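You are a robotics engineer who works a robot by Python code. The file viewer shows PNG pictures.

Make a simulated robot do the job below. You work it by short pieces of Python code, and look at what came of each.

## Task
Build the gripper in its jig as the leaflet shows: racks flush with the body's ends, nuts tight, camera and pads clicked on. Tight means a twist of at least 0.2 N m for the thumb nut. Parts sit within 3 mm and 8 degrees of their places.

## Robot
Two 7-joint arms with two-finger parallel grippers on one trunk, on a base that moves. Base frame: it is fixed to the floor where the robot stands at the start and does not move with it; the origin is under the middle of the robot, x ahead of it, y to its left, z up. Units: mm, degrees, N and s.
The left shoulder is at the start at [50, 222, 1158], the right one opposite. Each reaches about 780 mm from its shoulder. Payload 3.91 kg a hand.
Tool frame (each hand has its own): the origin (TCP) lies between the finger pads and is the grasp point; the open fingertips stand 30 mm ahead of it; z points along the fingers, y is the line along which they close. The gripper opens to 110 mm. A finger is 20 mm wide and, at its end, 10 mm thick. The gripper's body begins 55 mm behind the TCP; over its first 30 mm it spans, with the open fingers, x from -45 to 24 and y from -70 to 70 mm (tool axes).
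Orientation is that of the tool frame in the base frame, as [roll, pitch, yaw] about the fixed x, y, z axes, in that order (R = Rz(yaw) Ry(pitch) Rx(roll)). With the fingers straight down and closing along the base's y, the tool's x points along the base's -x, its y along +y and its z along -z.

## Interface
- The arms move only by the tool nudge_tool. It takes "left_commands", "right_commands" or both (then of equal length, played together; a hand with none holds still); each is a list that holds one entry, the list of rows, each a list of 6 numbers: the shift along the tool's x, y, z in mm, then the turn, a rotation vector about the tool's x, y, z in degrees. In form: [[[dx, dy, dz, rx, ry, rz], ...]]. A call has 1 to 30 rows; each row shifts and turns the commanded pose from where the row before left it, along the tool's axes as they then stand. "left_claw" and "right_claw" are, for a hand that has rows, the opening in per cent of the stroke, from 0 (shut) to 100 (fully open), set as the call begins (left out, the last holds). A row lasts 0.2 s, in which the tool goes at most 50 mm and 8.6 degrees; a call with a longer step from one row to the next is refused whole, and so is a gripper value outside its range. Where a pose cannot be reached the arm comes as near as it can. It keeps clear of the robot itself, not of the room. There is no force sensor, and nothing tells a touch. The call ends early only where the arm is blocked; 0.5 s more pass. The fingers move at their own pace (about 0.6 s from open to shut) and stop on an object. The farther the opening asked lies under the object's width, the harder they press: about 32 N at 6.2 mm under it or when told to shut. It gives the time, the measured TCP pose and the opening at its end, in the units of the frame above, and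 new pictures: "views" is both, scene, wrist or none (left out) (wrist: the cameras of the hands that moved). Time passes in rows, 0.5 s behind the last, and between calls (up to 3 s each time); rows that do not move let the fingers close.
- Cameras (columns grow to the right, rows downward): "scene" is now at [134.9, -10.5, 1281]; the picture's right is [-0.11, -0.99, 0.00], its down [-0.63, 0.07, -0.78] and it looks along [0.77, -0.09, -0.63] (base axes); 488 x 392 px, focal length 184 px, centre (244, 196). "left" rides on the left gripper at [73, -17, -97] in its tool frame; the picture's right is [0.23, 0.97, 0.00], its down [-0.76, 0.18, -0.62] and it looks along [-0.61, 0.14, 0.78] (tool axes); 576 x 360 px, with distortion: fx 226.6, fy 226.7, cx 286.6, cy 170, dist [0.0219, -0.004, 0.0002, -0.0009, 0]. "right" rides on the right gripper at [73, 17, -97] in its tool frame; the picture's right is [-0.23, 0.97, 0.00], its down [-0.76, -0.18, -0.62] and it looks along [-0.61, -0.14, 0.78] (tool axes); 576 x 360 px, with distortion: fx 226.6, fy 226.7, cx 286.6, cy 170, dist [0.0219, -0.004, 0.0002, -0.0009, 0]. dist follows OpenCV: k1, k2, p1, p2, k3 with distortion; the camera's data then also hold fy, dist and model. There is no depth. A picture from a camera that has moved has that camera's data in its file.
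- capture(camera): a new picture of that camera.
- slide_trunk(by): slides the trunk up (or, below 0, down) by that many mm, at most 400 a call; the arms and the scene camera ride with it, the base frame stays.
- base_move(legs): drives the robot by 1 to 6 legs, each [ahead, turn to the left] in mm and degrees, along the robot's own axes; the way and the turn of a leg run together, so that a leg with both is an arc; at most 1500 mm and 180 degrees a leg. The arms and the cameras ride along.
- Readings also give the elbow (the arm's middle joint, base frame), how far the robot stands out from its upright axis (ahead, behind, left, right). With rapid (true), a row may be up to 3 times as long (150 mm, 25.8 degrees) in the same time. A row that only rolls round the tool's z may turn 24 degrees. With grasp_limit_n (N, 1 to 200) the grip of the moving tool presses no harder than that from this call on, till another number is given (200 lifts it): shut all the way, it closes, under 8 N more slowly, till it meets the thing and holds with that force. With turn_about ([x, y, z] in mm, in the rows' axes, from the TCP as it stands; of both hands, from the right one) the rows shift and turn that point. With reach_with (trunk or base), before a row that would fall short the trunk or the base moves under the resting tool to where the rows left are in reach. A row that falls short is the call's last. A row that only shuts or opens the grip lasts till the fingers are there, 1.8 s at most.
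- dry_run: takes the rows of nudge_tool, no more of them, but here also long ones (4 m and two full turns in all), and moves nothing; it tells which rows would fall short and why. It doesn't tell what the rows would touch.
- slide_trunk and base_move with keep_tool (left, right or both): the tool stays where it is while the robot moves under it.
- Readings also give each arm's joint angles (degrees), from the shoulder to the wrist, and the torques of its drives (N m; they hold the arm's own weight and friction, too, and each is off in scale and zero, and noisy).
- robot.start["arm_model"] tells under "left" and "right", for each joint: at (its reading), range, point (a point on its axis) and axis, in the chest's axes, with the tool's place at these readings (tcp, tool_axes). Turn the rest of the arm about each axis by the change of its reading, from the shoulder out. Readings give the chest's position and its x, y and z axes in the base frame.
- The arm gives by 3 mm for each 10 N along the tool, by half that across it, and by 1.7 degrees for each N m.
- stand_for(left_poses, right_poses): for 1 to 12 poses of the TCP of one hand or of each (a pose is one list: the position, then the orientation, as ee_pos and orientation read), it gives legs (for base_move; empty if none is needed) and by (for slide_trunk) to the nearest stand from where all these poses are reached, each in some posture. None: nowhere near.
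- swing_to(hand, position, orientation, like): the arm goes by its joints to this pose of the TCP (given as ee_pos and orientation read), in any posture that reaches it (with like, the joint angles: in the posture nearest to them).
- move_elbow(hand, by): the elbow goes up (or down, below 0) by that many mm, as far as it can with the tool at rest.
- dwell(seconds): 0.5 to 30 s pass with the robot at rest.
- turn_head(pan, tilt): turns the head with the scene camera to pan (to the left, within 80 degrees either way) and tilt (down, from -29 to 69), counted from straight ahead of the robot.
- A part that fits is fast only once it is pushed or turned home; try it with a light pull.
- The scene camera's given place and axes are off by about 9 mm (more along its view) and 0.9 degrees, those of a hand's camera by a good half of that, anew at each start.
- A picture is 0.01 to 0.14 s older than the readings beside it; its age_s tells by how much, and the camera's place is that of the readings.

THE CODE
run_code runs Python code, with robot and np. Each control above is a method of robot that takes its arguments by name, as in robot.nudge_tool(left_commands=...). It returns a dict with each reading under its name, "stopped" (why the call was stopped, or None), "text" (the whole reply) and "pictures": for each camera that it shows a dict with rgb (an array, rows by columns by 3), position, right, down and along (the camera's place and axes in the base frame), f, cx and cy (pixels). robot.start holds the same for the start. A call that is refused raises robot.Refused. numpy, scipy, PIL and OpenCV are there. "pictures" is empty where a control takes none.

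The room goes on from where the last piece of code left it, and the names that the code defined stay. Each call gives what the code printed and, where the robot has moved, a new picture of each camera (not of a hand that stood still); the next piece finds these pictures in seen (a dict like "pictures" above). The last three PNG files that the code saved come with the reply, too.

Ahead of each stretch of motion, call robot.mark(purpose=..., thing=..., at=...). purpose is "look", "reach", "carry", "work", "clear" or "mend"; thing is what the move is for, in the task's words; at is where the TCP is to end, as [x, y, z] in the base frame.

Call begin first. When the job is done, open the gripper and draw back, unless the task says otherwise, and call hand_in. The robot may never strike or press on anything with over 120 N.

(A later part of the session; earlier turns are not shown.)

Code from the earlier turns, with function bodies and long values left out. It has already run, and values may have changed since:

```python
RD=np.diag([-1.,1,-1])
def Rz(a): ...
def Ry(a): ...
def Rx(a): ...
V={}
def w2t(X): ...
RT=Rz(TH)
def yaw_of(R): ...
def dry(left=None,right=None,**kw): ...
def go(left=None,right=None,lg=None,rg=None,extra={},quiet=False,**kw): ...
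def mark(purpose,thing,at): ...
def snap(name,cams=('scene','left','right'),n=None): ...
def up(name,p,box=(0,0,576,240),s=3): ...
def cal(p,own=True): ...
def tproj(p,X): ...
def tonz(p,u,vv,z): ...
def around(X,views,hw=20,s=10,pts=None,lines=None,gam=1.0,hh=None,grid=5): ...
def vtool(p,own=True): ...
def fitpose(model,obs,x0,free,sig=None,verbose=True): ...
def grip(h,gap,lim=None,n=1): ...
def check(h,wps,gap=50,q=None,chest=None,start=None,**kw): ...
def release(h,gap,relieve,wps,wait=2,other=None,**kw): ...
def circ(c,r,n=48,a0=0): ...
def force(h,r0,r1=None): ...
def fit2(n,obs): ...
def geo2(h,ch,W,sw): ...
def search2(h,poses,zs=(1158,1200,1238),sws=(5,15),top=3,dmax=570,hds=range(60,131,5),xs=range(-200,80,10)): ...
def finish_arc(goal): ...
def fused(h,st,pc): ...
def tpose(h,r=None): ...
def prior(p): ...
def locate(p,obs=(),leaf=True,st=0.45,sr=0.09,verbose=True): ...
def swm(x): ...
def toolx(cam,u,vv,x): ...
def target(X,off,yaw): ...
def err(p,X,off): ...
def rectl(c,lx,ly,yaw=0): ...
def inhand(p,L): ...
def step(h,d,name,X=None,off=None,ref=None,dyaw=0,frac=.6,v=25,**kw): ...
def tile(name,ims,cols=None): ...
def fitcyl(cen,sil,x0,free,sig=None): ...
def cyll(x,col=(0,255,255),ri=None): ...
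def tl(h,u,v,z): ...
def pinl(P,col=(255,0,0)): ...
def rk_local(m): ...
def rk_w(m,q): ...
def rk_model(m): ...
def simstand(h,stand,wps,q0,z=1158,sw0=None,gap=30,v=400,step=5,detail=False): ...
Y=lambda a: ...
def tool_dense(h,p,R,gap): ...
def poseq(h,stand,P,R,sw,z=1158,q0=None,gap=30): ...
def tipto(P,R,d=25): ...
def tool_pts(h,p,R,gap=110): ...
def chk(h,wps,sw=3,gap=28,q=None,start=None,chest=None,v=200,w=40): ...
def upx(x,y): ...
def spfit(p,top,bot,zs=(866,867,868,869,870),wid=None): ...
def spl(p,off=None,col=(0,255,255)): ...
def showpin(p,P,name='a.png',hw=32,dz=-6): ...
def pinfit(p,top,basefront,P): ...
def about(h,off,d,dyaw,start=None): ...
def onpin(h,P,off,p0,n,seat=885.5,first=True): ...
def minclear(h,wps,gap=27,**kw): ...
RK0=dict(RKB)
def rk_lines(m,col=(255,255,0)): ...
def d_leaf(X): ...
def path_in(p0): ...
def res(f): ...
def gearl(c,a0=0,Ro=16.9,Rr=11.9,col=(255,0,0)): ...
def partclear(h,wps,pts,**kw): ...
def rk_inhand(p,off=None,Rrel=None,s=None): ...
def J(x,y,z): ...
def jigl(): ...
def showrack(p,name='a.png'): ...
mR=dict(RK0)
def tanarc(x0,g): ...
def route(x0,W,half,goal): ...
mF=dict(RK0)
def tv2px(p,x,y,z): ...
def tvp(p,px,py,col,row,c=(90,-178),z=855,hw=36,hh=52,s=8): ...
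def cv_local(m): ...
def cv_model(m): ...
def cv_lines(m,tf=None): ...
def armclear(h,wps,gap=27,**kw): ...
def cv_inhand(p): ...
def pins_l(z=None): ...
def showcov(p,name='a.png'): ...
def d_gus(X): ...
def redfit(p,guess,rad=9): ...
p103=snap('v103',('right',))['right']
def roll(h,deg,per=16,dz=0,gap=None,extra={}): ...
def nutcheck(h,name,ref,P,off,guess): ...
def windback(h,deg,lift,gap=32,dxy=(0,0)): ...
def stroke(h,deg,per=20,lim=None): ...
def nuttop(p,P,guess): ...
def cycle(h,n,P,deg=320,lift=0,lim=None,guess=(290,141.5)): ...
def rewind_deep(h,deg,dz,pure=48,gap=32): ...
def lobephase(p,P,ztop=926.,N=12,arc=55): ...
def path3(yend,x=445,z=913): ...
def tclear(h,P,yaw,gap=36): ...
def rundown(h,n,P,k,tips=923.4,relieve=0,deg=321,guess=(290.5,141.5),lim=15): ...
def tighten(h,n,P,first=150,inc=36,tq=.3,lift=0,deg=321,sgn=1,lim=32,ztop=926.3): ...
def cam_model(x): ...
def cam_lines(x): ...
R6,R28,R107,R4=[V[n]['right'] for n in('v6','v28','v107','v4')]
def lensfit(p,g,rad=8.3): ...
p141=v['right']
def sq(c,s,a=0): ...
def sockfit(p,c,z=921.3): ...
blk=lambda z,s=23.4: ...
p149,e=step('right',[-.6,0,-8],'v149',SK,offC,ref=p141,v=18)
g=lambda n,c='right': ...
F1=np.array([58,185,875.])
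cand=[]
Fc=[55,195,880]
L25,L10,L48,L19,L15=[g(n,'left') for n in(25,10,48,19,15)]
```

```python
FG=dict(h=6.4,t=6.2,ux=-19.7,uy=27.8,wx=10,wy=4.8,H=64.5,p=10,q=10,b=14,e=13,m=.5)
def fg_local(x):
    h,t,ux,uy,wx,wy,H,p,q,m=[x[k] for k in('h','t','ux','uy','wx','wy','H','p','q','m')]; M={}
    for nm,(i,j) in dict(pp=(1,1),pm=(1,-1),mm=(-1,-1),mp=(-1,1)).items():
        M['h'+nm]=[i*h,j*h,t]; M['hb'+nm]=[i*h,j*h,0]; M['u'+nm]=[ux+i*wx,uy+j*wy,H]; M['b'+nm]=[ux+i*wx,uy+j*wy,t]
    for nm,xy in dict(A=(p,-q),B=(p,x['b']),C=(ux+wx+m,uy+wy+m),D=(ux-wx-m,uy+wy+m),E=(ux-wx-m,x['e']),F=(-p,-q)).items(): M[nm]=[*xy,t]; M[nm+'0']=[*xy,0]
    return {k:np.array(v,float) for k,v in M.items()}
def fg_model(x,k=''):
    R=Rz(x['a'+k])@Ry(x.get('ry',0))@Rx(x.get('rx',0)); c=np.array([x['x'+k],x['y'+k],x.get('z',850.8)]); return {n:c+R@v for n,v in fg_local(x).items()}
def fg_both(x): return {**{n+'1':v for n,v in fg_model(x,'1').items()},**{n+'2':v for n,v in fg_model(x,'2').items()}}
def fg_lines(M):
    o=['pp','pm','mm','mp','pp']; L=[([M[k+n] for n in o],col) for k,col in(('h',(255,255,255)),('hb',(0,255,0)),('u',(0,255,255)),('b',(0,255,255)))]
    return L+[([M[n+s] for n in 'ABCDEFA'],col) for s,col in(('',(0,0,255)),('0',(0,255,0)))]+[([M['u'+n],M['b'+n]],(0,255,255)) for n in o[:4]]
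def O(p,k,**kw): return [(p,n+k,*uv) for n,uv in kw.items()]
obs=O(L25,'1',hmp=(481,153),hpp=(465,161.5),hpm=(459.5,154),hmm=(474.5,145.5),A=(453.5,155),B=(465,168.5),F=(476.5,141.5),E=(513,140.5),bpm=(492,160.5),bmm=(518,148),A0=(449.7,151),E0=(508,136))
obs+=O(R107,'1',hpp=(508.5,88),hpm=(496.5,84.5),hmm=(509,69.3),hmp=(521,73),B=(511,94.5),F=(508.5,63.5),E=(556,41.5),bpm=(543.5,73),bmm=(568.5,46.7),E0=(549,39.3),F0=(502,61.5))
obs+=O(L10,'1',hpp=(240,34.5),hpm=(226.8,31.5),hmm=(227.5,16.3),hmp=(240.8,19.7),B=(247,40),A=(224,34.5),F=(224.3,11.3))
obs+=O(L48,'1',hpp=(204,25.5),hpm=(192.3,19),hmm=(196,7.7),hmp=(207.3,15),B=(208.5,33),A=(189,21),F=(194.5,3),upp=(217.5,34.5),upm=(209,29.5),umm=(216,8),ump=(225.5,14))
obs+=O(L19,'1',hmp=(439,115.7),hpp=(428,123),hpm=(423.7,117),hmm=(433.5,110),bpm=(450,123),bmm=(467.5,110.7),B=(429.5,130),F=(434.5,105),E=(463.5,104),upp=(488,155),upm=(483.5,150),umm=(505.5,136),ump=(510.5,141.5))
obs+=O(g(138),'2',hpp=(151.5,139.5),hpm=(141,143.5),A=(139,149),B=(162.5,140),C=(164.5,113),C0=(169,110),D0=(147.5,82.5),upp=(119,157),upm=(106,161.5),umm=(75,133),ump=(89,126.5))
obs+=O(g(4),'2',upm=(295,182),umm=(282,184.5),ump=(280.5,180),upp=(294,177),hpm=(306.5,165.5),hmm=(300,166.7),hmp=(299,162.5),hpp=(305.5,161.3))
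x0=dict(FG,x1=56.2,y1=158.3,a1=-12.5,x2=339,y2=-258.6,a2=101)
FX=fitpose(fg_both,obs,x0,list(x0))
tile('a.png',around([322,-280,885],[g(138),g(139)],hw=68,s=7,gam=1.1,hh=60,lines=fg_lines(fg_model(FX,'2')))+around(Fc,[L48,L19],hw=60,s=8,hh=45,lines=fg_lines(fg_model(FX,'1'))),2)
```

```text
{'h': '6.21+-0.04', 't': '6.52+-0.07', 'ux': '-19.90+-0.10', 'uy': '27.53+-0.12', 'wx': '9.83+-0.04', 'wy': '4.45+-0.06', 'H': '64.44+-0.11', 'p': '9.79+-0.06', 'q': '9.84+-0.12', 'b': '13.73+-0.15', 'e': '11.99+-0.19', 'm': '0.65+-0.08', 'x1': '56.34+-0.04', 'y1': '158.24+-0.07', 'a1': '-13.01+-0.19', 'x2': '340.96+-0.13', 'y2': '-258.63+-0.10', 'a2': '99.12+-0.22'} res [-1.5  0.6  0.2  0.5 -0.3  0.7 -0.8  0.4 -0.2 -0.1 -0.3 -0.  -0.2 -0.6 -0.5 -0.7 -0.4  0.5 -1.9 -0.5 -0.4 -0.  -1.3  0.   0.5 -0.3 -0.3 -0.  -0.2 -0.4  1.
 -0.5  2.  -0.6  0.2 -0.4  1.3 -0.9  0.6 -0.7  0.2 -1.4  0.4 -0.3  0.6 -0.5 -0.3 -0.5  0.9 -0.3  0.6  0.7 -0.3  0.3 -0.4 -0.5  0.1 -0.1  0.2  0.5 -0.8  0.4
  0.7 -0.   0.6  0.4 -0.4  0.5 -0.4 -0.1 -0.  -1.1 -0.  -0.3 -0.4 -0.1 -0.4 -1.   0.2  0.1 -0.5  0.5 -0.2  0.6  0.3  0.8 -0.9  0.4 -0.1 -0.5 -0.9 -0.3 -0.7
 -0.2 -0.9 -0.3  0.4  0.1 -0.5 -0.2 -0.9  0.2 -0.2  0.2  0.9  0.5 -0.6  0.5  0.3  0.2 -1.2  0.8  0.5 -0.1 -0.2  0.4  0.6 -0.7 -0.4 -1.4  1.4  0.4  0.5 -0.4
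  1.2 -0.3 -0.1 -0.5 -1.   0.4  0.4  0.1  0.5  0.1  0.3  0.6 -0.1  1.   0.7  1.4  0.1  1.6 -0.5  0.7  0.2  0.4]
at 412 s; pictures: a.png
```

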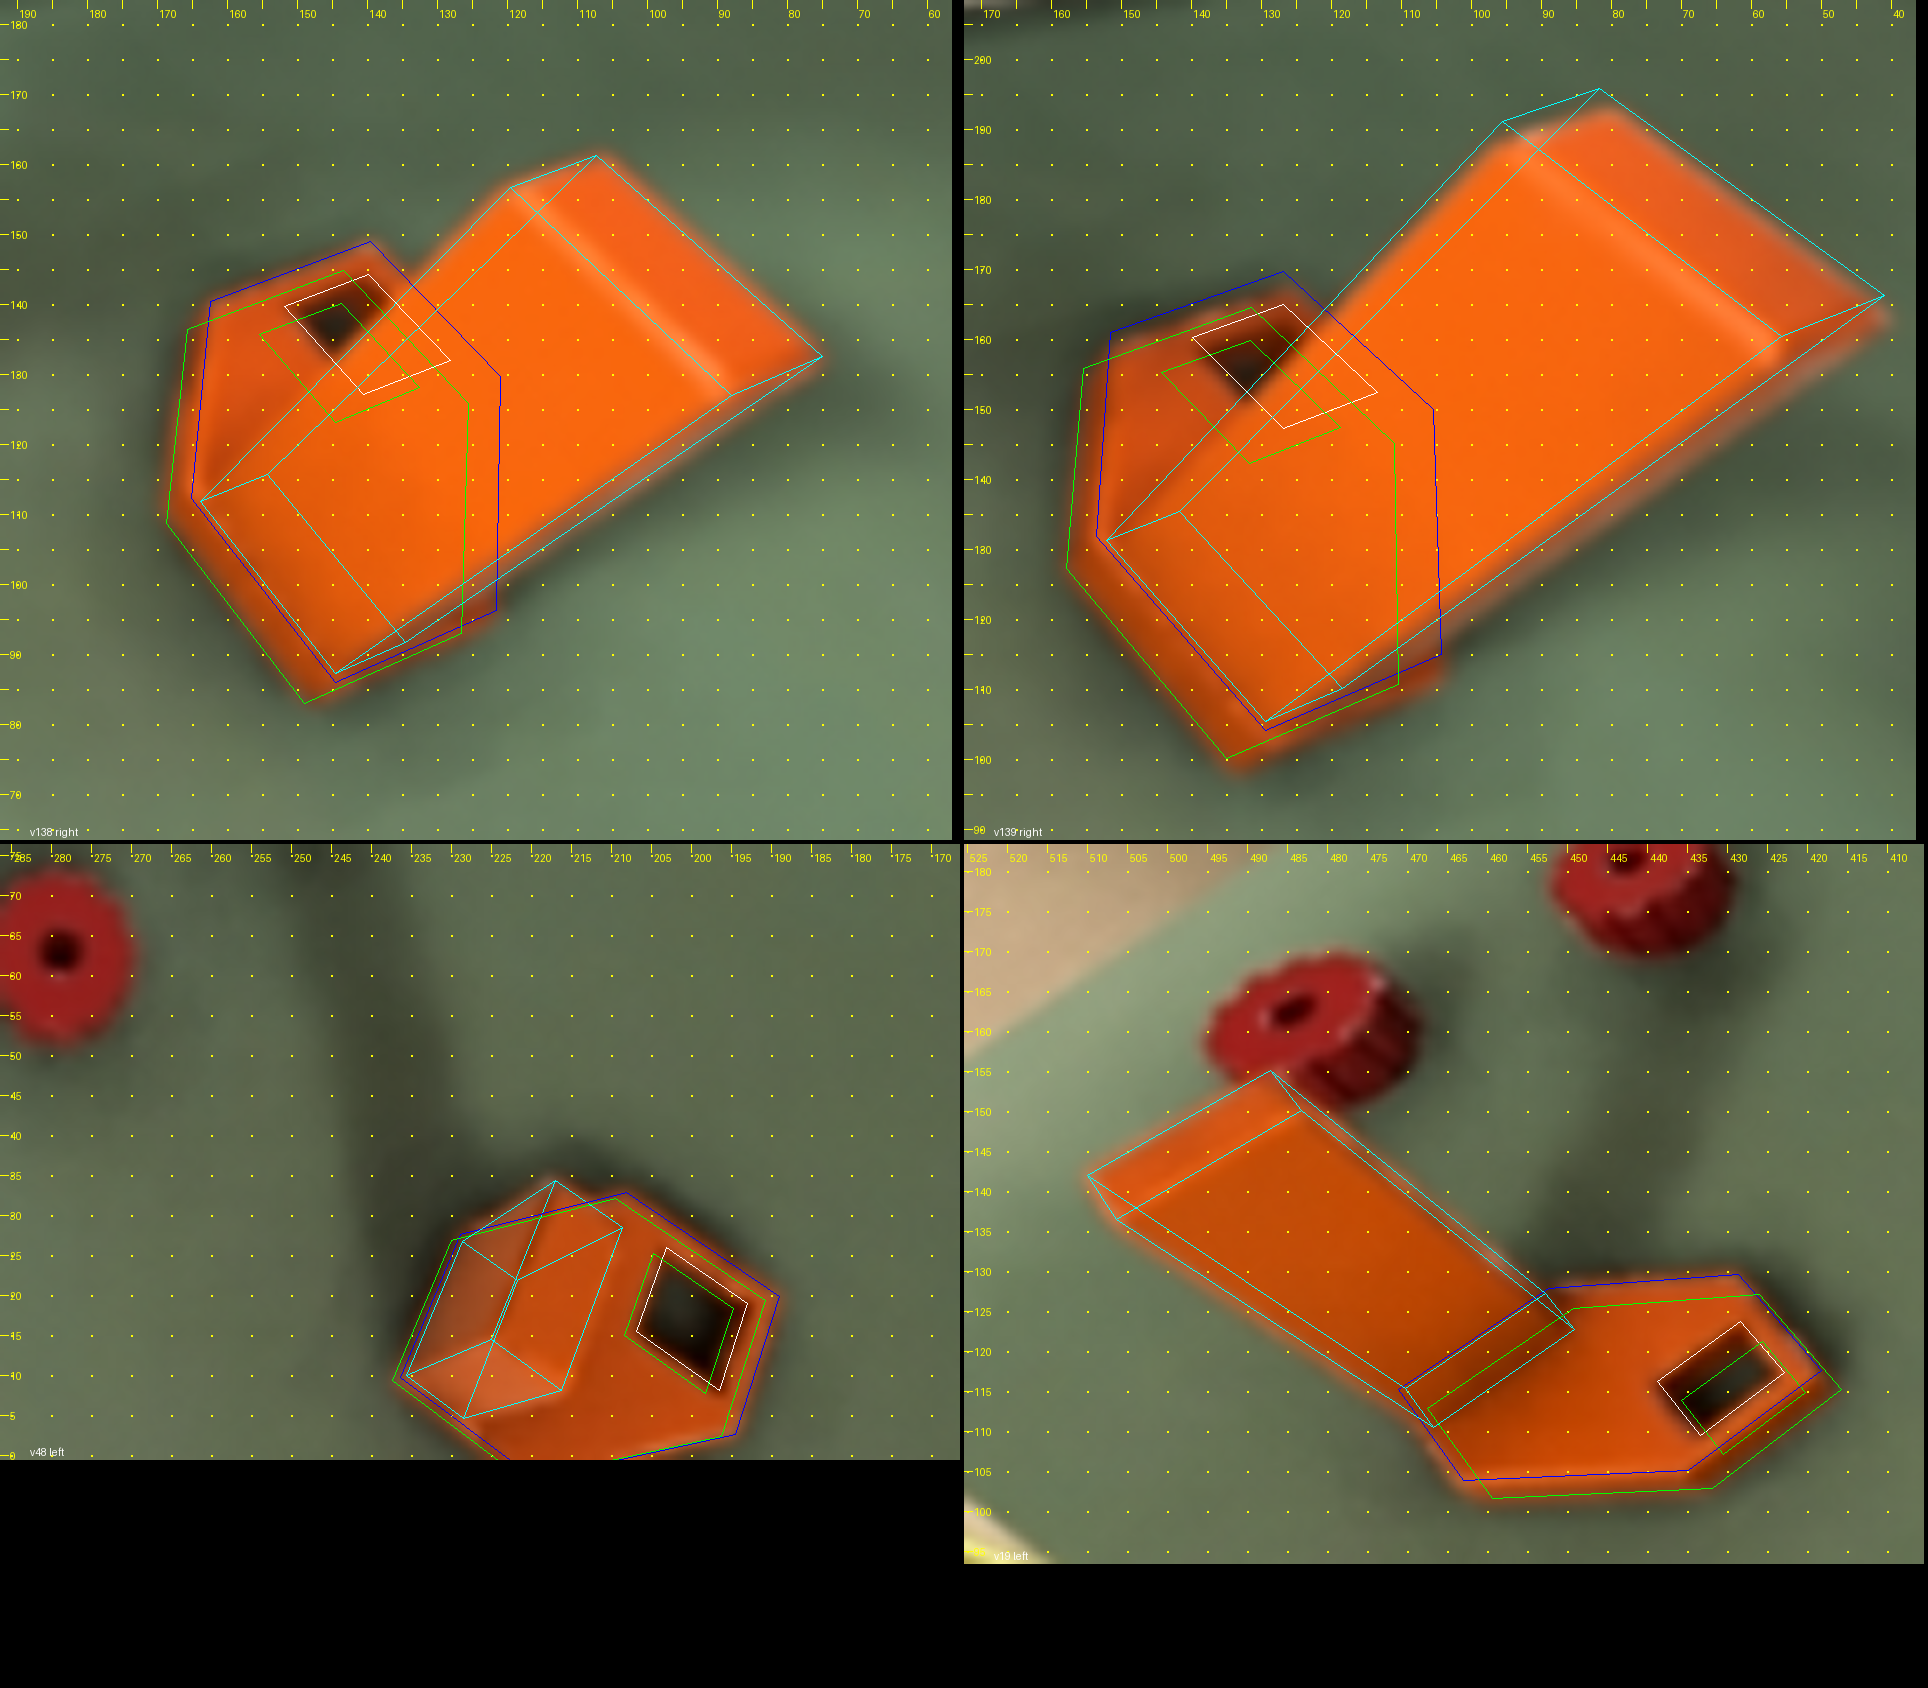

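```python
print(mR,mF,RK0)
def head_lines(S,a=0,zs=931):
    return [(circ([S[0],S[1],zs],2.2),(255,0,0)),(circ([S[0],S[1],zs-1.5],3),(255,255,0)),(circ([S[0],S[1],917.5],3),(255,255,0)),(sq([S[0],S[1],911.9],12,a),(0,255,0)),(sq([S[0],S[1],917.5],10,a),(0,255,255))]
SR=np.array([122.3,-69.9])
tile('a.png',around([SR[0],SR[1],918],[p141,p149,p103,g(119),g(129),g(137)],hw=30,s=10,gam=.7,lines=head_lines(SR)),3)
```

```text
{'x': 130.2, 'y': -80.1, 'z': 886.8, 'yaw': 89.85, 'L': np.float64(95.97219996468299), 'H': np.float64(17.85039322702163), 'W': np.float64(14.159477193839933), 'Wr': np.float64(8.750076093729689), 'p': 7.854, 'g0': np.float64(28.808216945808347), 't0': np.float64(-1.6886709546935934), 't1': np.float64(15.6410095841643), 'Lp': np.float64(19.435084900238348), 'hp': np.float64(7.275766975072836), 'ss': np.float64(10.348979828359584), 'ts': np.float64(7.074382572942031), 'zs': np.float64(44.1931706625566)} {'x': 77.3, 'y': 71.9, 'z': 886.8, 'yaw': -90.15, 'L': np.float64(95.97219996468299), 'H': np.float64(17.85039322702163), 'W': np.float64(14.159477193839933), 'Wr': np.float64(8.750076093729689), 'p': 7.854, 'g0': np.float64(28.808216945808347), 't0': np.float64(-1.6886709546935934), 't1': np.float64(15.6410095841643), 'Lp': np.float64(19.435084900238348), 'hp': np.float64(7.275766975072836), 'ss': np.float64(10.348979828359584), 'ts': np.float64(7.074382572942031), 'zs': np.float64(44.1931706625566)} {'x': np.float64(442.21277833650896), 'y': np.float64(-172.8738761226874), 'z': 850.7, 'yaw': np.float64(-101.22827048188832), 'L': np.float64(95.97219996468299), 'H': np.float64(17.85039322702163), 'W': np.float64(14.159477193839933), 'Wr': np.float64(8.750076093729689), 'p': 7.854, 'g0': np.float64(28.808216945808347), 't0': np.float64(-1.6886709546935934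), 't1': np.float64(15.6410095841643), 'Lp': np.float64(19.435084900238348), 'hp': np.float64(7.275766975072836), 'ss': np.float64(10.348979828359584), 'ts': np.float64(7.074382572942031), 'zs': np.float64(44.1931706625566)}
at 412 s; pictures: a.png
```

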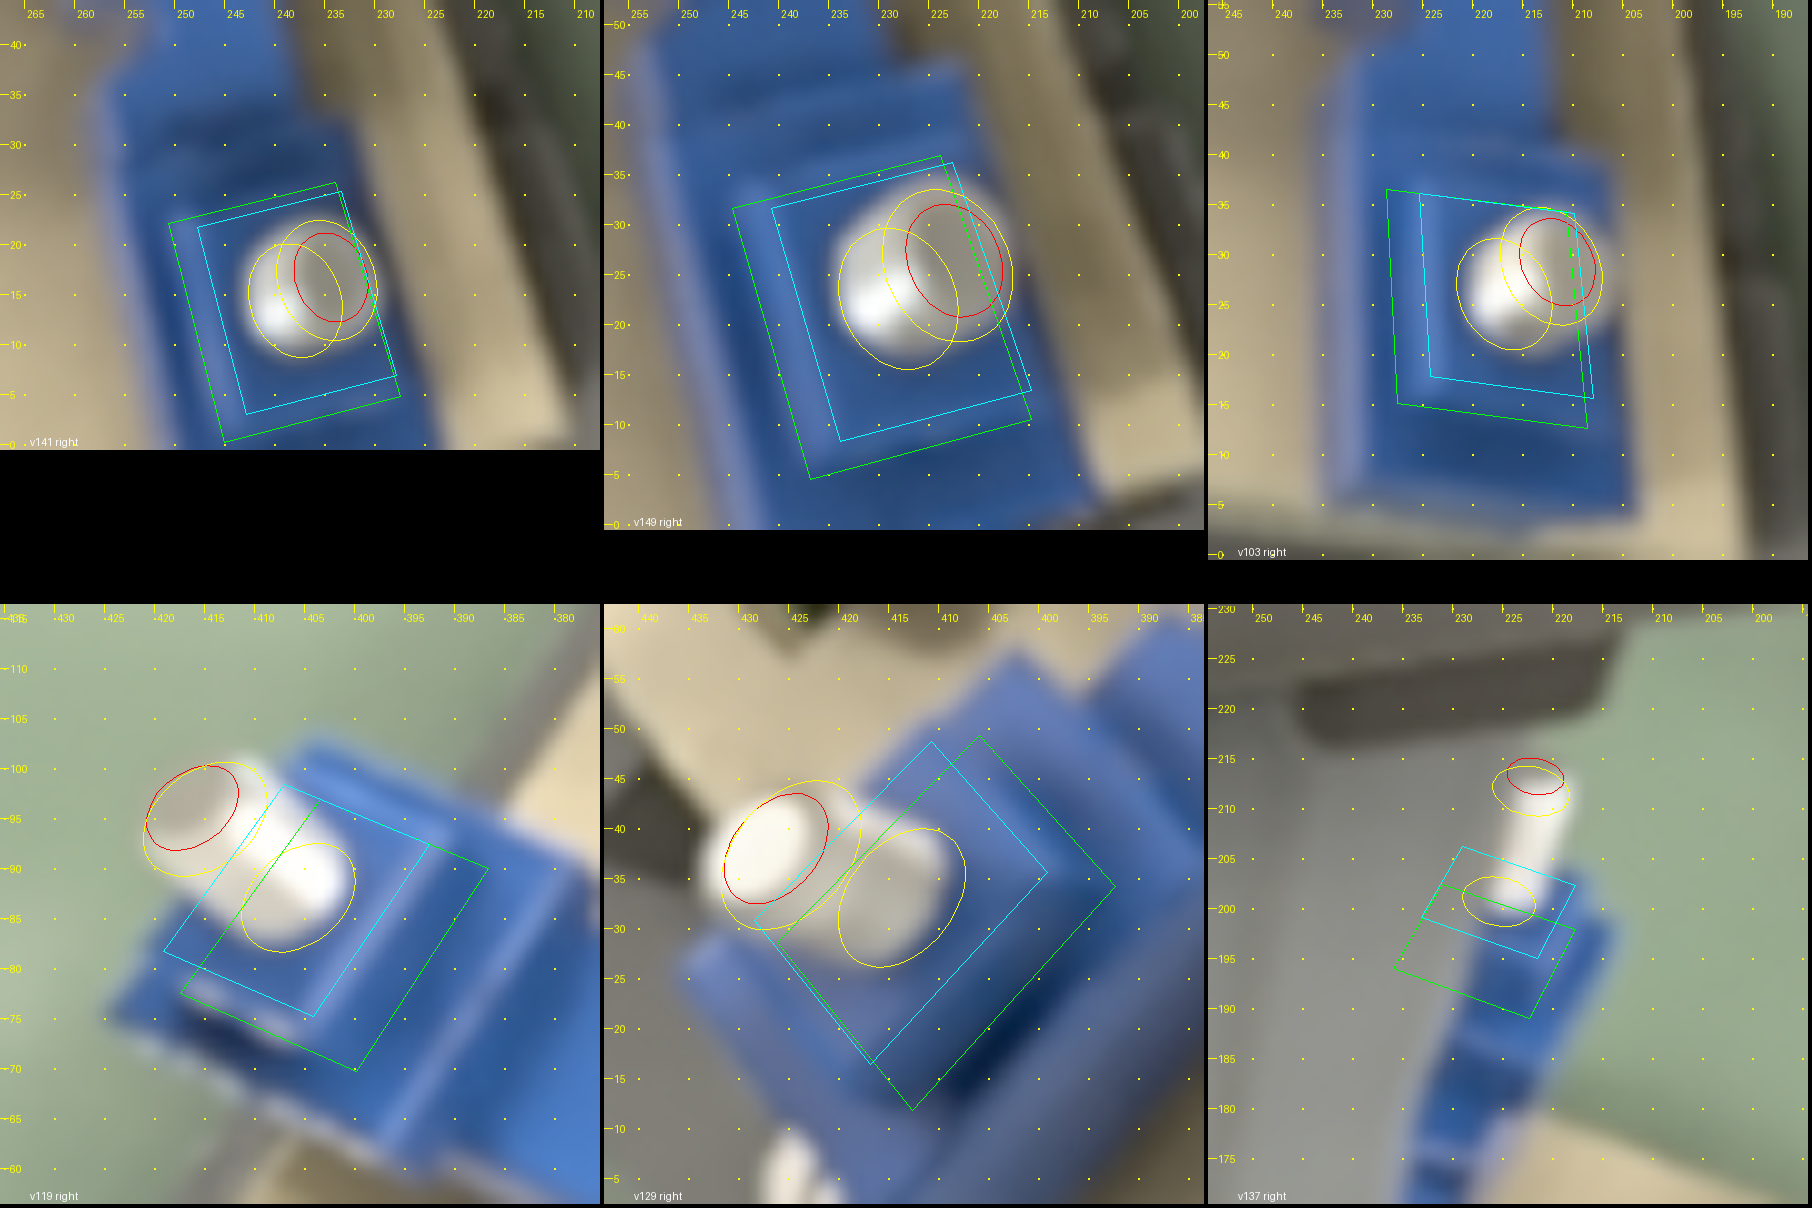

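```python
F2=dict(FX,x=FX['x2'],y=FX['y2'],a=FX['a2']); M2=fg_model(F2); U2=(M2['upp']+M2['umm'])/2; print(U2)
p0,R0=tpose('right'); G2=np.array([U2[0],U2[1],925.])
wpf=[((100,-70,998),Y(92)),((125,-180,1002),Y(94)),((215,-290,1000),Y(97)),((300,-292,980),Y(99.1)),((G2[0],G2[1],955),Y(99.1))]
A=[(p0+[0,0,30],R0)]+wpf+[(G2,Y(99.1))]
print(armclear('right',A,gap=30,v=200,w=40),minclear('right',A,gap=30,v=200,w=40)); check('right',A,gap=30,v=200,w=40); dry(right=A,v=200,w=40)
```

```text
[ 316.9 -282.6  915.2]
(array([ 8.8, 39.3, 51.6]), array([102., -52., 995.])) [  39.   226.6 -286.1  996.5]
right ik err 0.0 0.0 clear arm/tool/wall [ 8.8 39.3 51.6] joint margins [88. 39. 68.  5. 62. 12. 20.] end q [  66.  107.  -79.  130.  -93.   76. -152.] elbow [ 468.1 -517.8 1186.9]
rows 15 every row is in reach
at 412 s; pictures: scene
```

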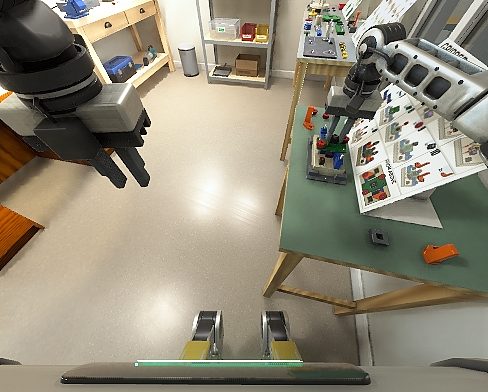

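```python
wpf[0]=((82,-70,995),Y(92)); wpf[1]=((115,-180,1002),Y(94))
mark('clear','camera',p0+[0,0,30])
release('right',29,[.2,0,1.3],[(p0+[0,0,30],R0)],v=100)
p150=snap('v150',('right',))['right']; locate(p150)
print(armclear('right',wpf,gap=30,v=200,w=40))
mark('reach','finger',G2)
assert 'every row' in dry(right=wpf,v=200,w=40)
go(right=wpf,v=200,w=40,rg=28)
p151=snap('v151',('right',))['right']; locate(p151)
up('a.png',p150)
tile('b.png',around([325,-275,885],[p151],hw=50,s=9,gam=1.1,lines=fg_lines(M2))+around([325,-275,885],[p151],hw=50,s=9,gam=1.1),2)
```

```text
right [103.17, -3.72, 984.84] read [103.4  -4.5 984.5] yaw 89.83 z-axis [-0.43, 0.11] gap 28.8 
   q [83.4, 34.7, -72.6, 62.5, -101.1, 99.1, -141.3] tq [15.86, 0.32, 5.07, 0.96, -0.02, 0.06, 0.04] elb [ 266.9 -242.2 1131.3]
t 413.5 stopped None base [ -34.1 -617.7] 102.7 chest [ -34.8 -618.2 1155.4]
('v150', 'right') n 76 corr [-0.6 -0.4  0.9] rms 0.17 pts [] tool [102.42, -4.07, 985.74]
(array([ 8.1, 39.4, 51.8]), array([ 88., -80., 995.]))
rows 14 every row is in reach
right [316.62, -283.41, 955.37] read [ 316.9 -283.9  955.2] yaw 98.68 z-axis [0.01, -0.15] gap 28.8 
   q [70.3, 108.1, -77.2, 130.9, -89.3, 81.7, -152.8] tq [2.32, 2.66, 5.24, 0.1, -0.1, 0.07, 0.04] elb [ 467.7 -526.2 1188.1]
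t 416.9 stopped None base [ -34.1 -617.7] 102.7 chest [ -36.  -618.8 1159. ]
('v151', 'right') no landmarks; tool [316.61, -283.42, 955.37]
at 417 s; pictures: scene, right, a.png, b.png
```

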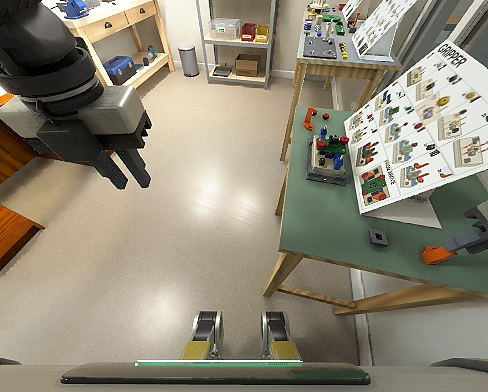

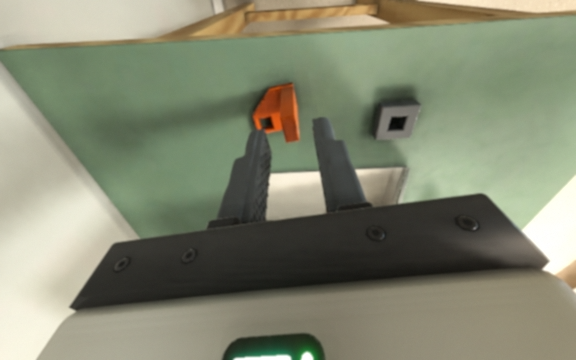

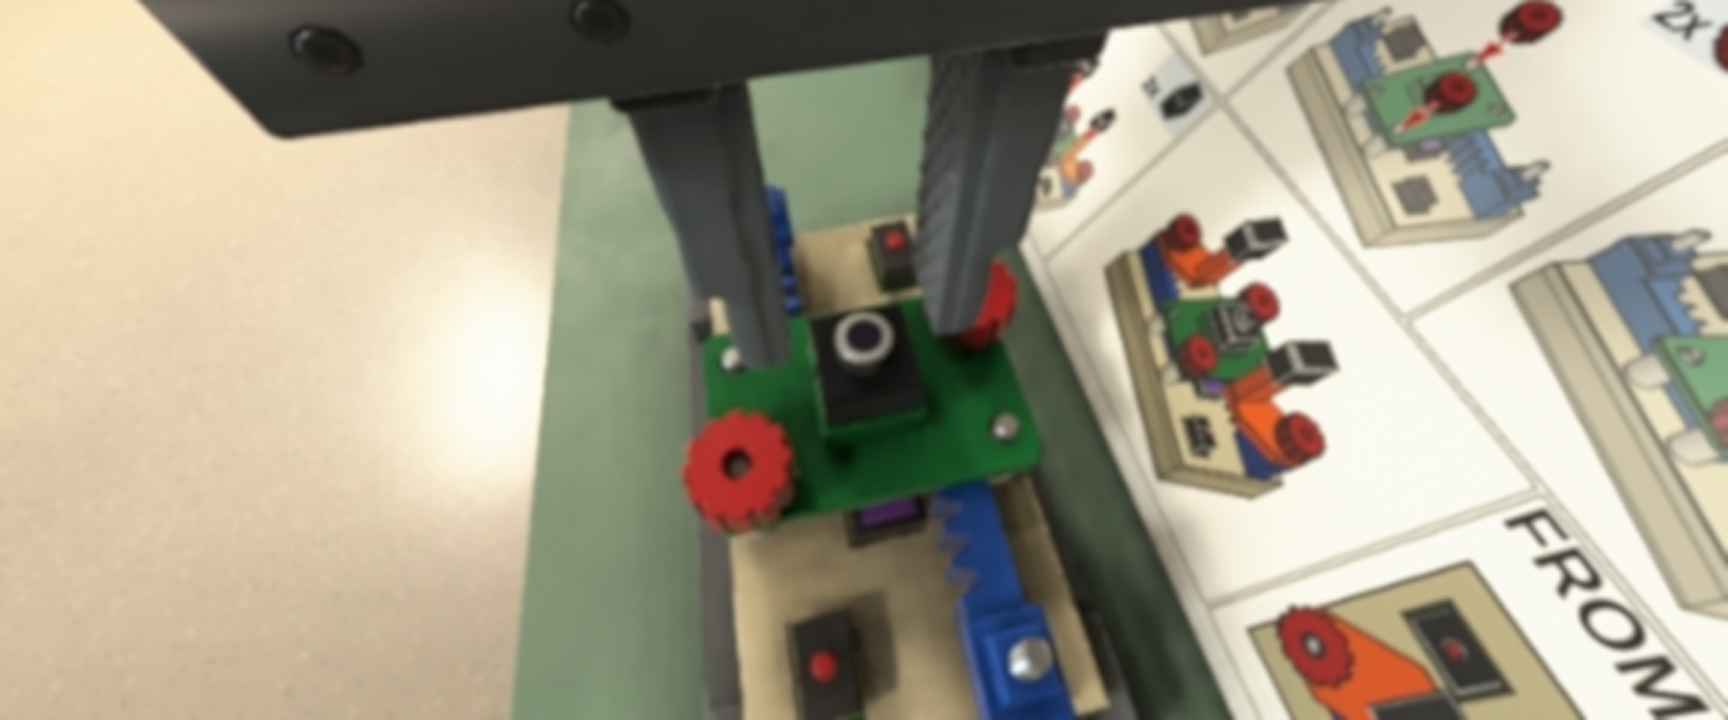

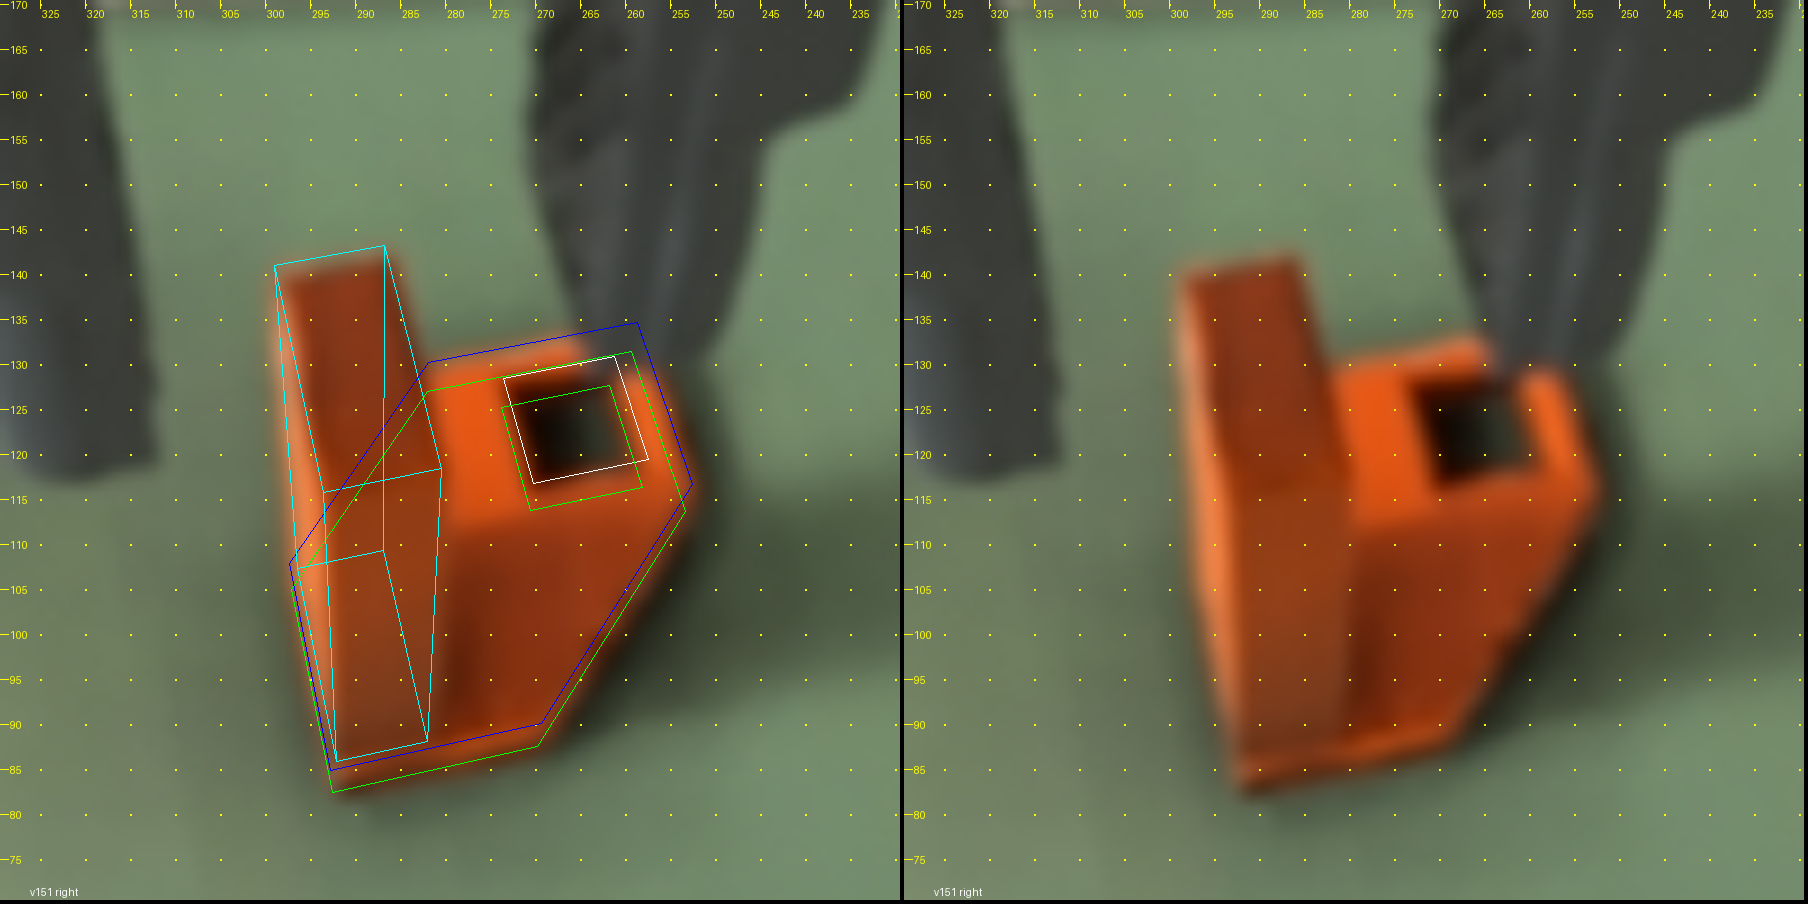

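```python
obs=O(p151,'',upp=(299,140.3),upm=(286,142.5),umm=(279.8,117.8),hpp=(273.5,128.2),hmp=(270,116.3),hmm=(258,119),F=(252.3,116.3),B=(282,130),D0=(292.3,82),E0=(269,87.3))
F2=fitpose(fg_model,obs,F2,['x','y','a']); M2=fg_model(F2); U2=(M2['upp']+M2['umm'])/2
offU=np.array([0,0,9.8]); e=err(p151,U2,offU)
p152,e=step('right',e,'v152',U2,offU,ref=p151,v=50,frac=.4,dyaw=F2['a']-yaw_of(vtool(p151)[1]))
tile('b.png',around([325,-275,885],[p152],hw=50,s=9,gam=1.1,lines=fg_lines(M2))+around([325,-275,885],[p152],hw=50,s=9,gam=1.1),2)
```

```text
{'x': '340.94+-0.10', 'y': '-258.86+-0.10', 'a': '99.71+-0.25'} res [-0.2 -0.   0.5  0.1  0.   0.  -0.  -0.1  0.   0.2 -0.7  0.2  0.1  0.2 -0.1 -0.2 -0.2 -0.2  0.4 -0.2]
part at [316.61, -283.44, 945.57] yaw 98.72 error [0.55, 0.32, -30.32]
right [317.09, -282.98, 925.26] read [ 316.9 -283.3  925.1] yaw 99.71 z-axis [0.13, 0.01] gap 28.8 
   q [67.2, 107.0, -81.3, 130.2, -93.6, 75.8, -153.1] tq [2.07, 3.62, 5.05, -0.08, 0.0, -0.09, -0.04] elb [ 466.3 -519.5 1186.2]
t 418.3 stopped None base [ -34.1 -617.7] 102.7 chest [ -35.9 -618.8 1159. ]
('v152', 'right') no landmarks; tool [317.08, -283.0, 925.27]
part at [317.1, -283.0, 915.47] yaw 99.71 error [0.06, -0.12, -0.22]
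force ([0.5, -0.3, 1.1], -0.07)
at 418 s; pictures: scene, right, b.png
```

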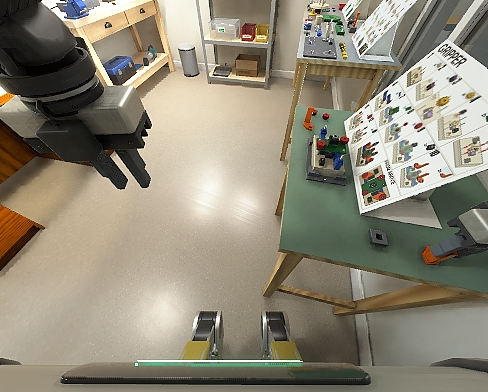

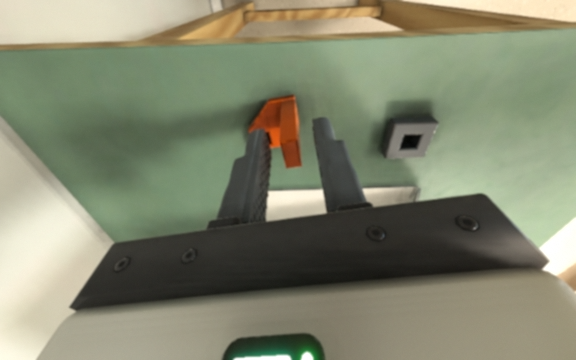

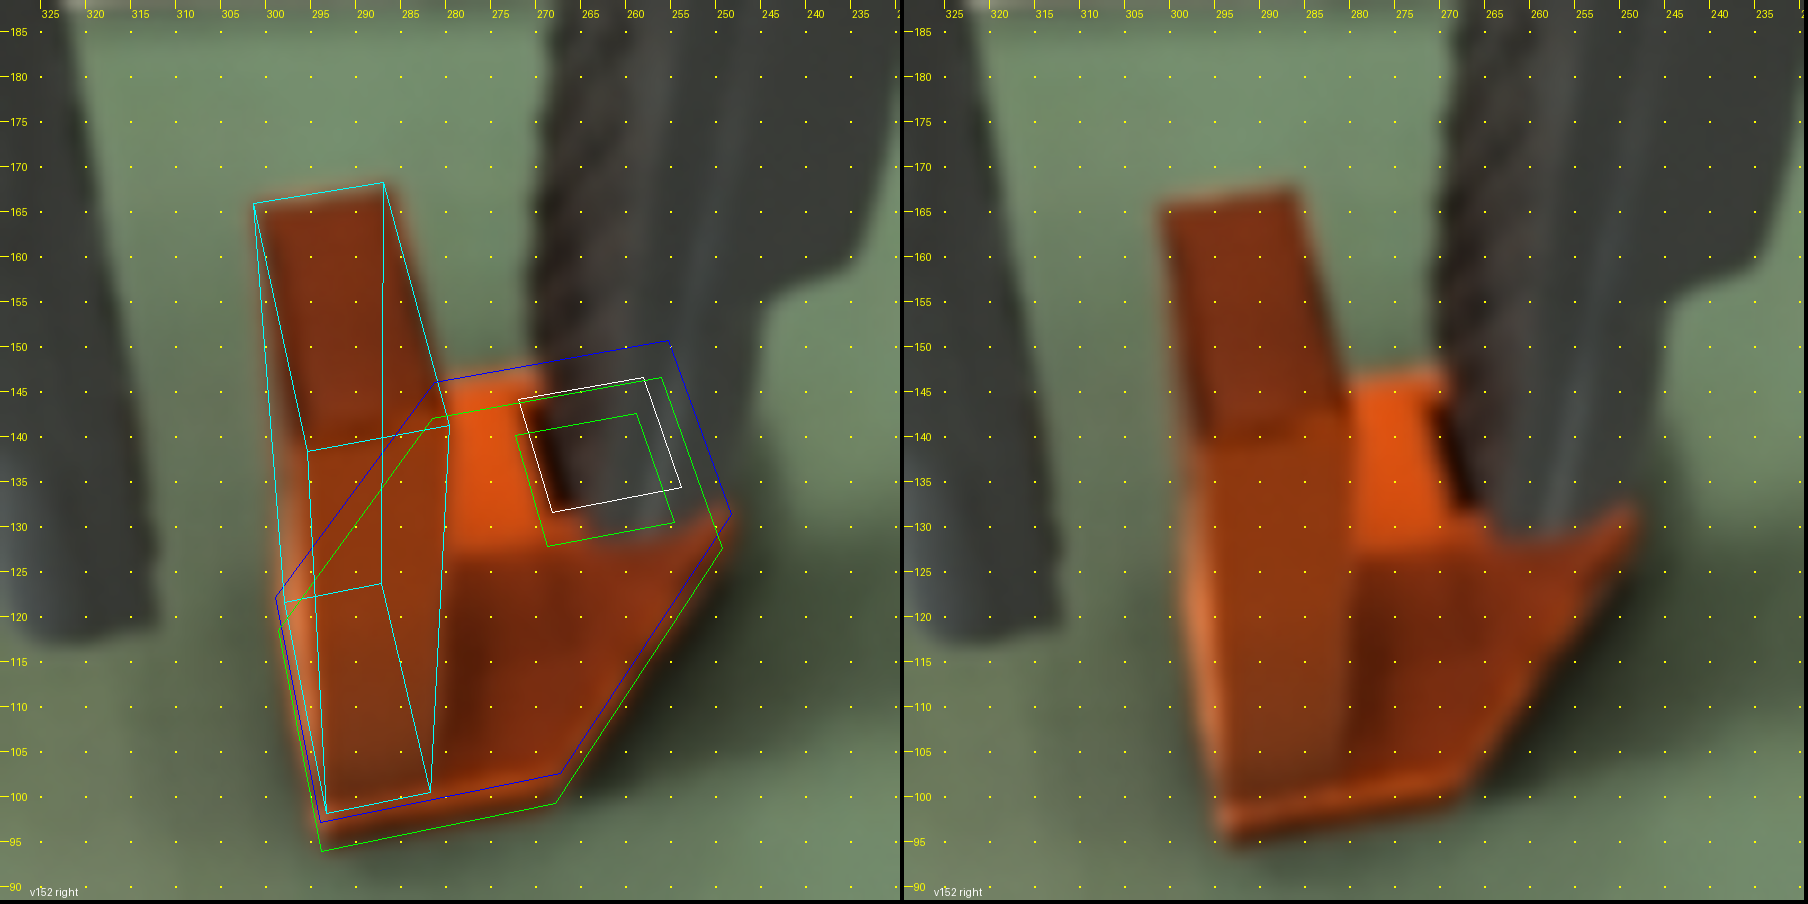

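```python
grip('right',0,lim=32)
p153=snap('v153',('right',))['right']; locate(p153); print(force('right',p152['st']))
tile('b.png',around([325,-275,885],[p153],hw=44,s=10,gam=1.,lines=fg_lines(M2))+around([325,-275,885],[p153],hw=44,s=10,gam=1.),2)
```

```text
right [317.08, -282.47, 925.53] read [ 317.1 -282.8  925.1] yaw 99.76 z-axis [0.16, -0.02] gap 8.7 
   q [67.3, 107.0, -81.2, 130.2, -93.6, 75.8, -153.1] tq [2.13, 3.98, 4.74, 0.27, 0.03, 0.03, 0.04] elb [ 466.3 -519.5 1186.2]
t 419.1 stopped None base [ -34.1 -617.7] 102.7 chest [ -36.  -618.8 1159. ]
('v153', 'right') no landmarks; tool [317.06, -282.48, 925.54]
([-0.1, 0.7, 0.1], 0.07)
at 419 s; pictures: scene, right, b.png
```

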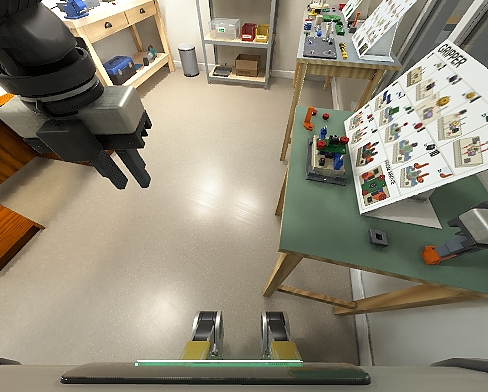

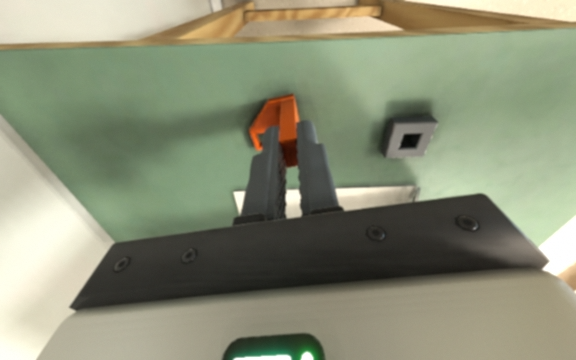

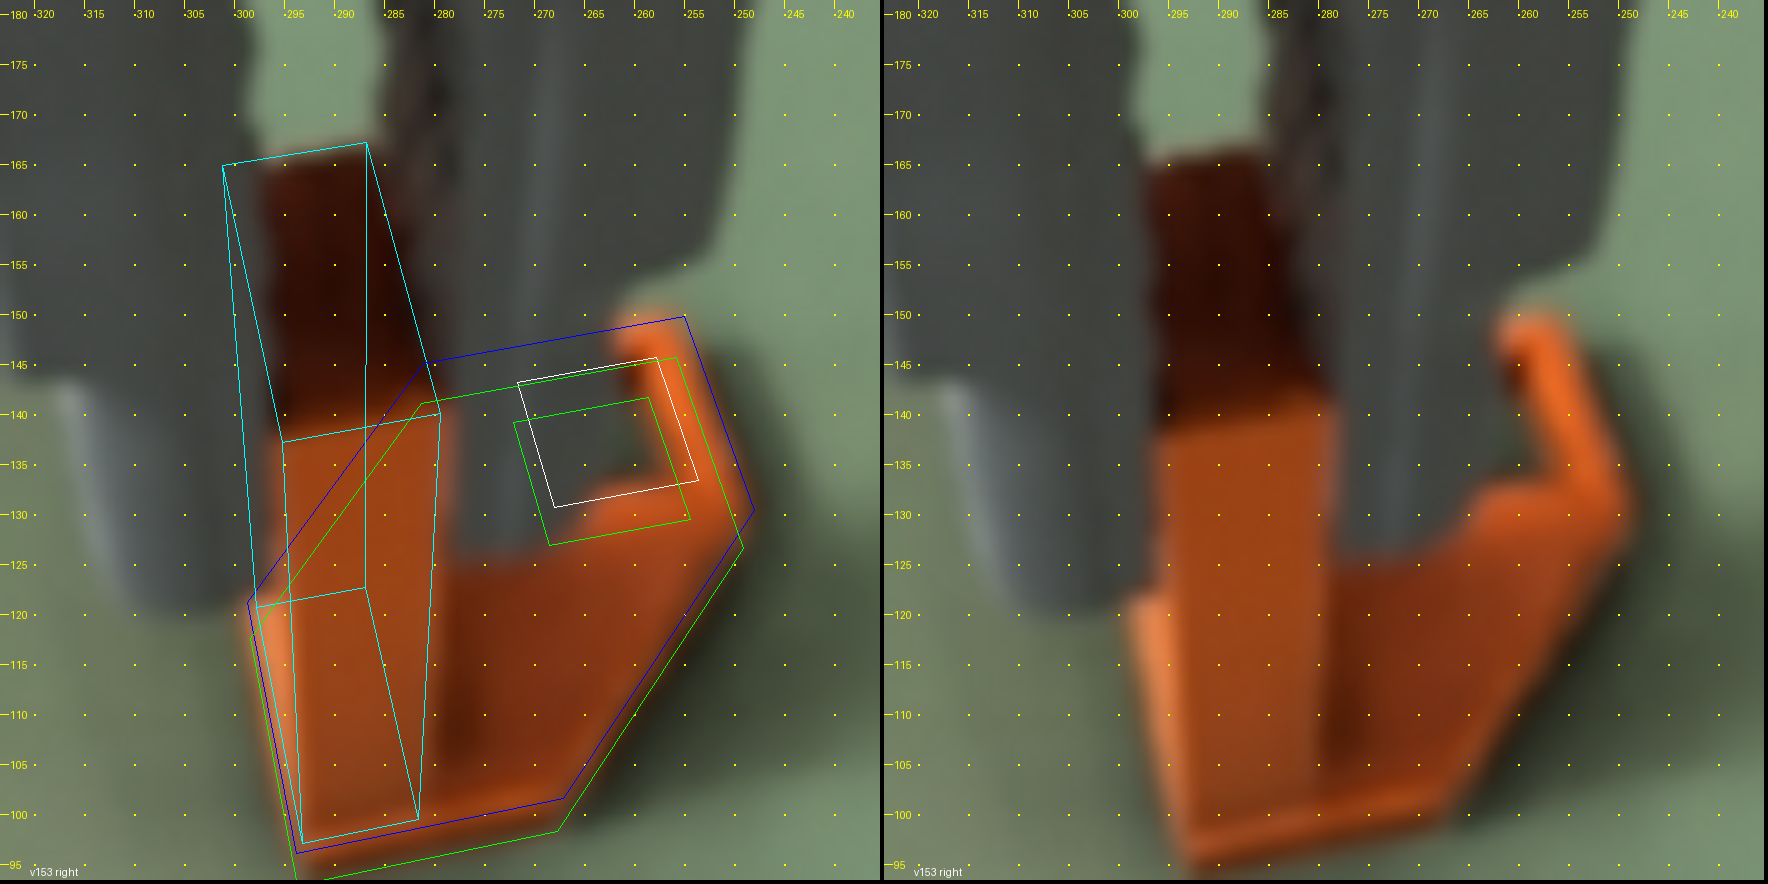

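```python
tp,tR=vtool(p152); offH=tR.T@(np.array([F2['x'],F2['y'],850.8])-tp)+[.3,.3,0]; dA=F2['a']-yaw_of(tR); print(offH,dA)
SR=np.array([122.5,-69.8,911.9]); Pt,Rt=target(SR,offH,-.15); print(Pt)
FP=[tR.T@(v-tp) for v in M2.values()]
p0,R0=tpose('right')
wp=[(p0+[0,0,25],R0,90),((300,-298,995),Y(88)),((215,-292,1018),Y(60)),((125,-200,1025),Y(32)),((98,-105,1025),Y(10)),(Pt+[0,0,36],Y(-.15))]
print(armclear('right',wp+[(Pt,Rt)],gap=10,v=200,w=40),minclear('right',wp,gap=10,v=200,w=40),partclear('right',wp,FP,v=200,w=40)); check('right',wp,gap=10,v=200,w=40); dry(right=wp,v=200,w=40)
```

```text
[-19.5 -27.2  74.5] -4.5331234161949396e-05
[103.1 -42.6 986.4]
(array([10. , 39.6, 52.7]), array([103., -43., 986.])) [  39.6  317.1 -282.5  925.5] [  50.5  164.9 -240.7 1021.9]
right ik err 0.1 0.0 clear arm/tool/wall [11.7 39.6 52.7] joint margins [86. 38. 66.  5. 65.  9. 19.] end q [ 84.  40. -69.  76. -99. 105. -44.] elbow [ 290.8 -249.8 1141.1]
rows 17 every row is in reach
at 419 s; pictures: scene
```

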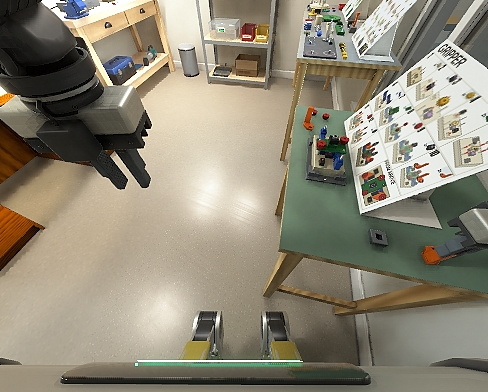

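```python
mark('carry','finger',Pt)
go(right=wp,v=200,w=40)
p154=snap('v154',('right',))['right']; locate(p154); e=err(p154,SR,offH)
def inhand(p,off,da=0):
    tp,tR=vtool(p); Rl=tR@RD.T@Rz(da); return {n:tp+tR@off+Rl@v for n,v in fg_local(FX).items()}
up('a.png',p154)
tile('b.png',around([112,-58,945],[p154],hw=44,s=10,gam=.9,lines=fg_lines(inhand(p154,offH))+head_lines(SR))+around([112,-58,945],[p154],hw=44,s=10,gam=.9),2)
```

```text
right [104.07, -43.21, 1021.12] read [ 104.   -43.7 1022.6] yaw -0.09 z-axis [-0.22, -0.06] gap 8.7 
   q [86.9, 40.6, -72.9, 75.7, -96.0, 104.0, -43.4] tq [14.07, 0.75, 5.91, 0.81, -0.11, -0.14, 0.0] elb [ 292.2 -249.  1145.5]
t 422.9 stopped None base [ -34.1 -617.7] 102.7 chest [ -35.2 -618.8 1150.8]
('v154', 'right') n 94 corr [-0.3  0.5  0.7] rms 0.12 pts [] tool [103.84, -42.75, 1021.89]
part at [123.17, -70.18, 947.44] yaw -0.06 error [-0.67, 0.38, -35.54]
at 423 s; pictures: scene, right, a.png, b.png
```

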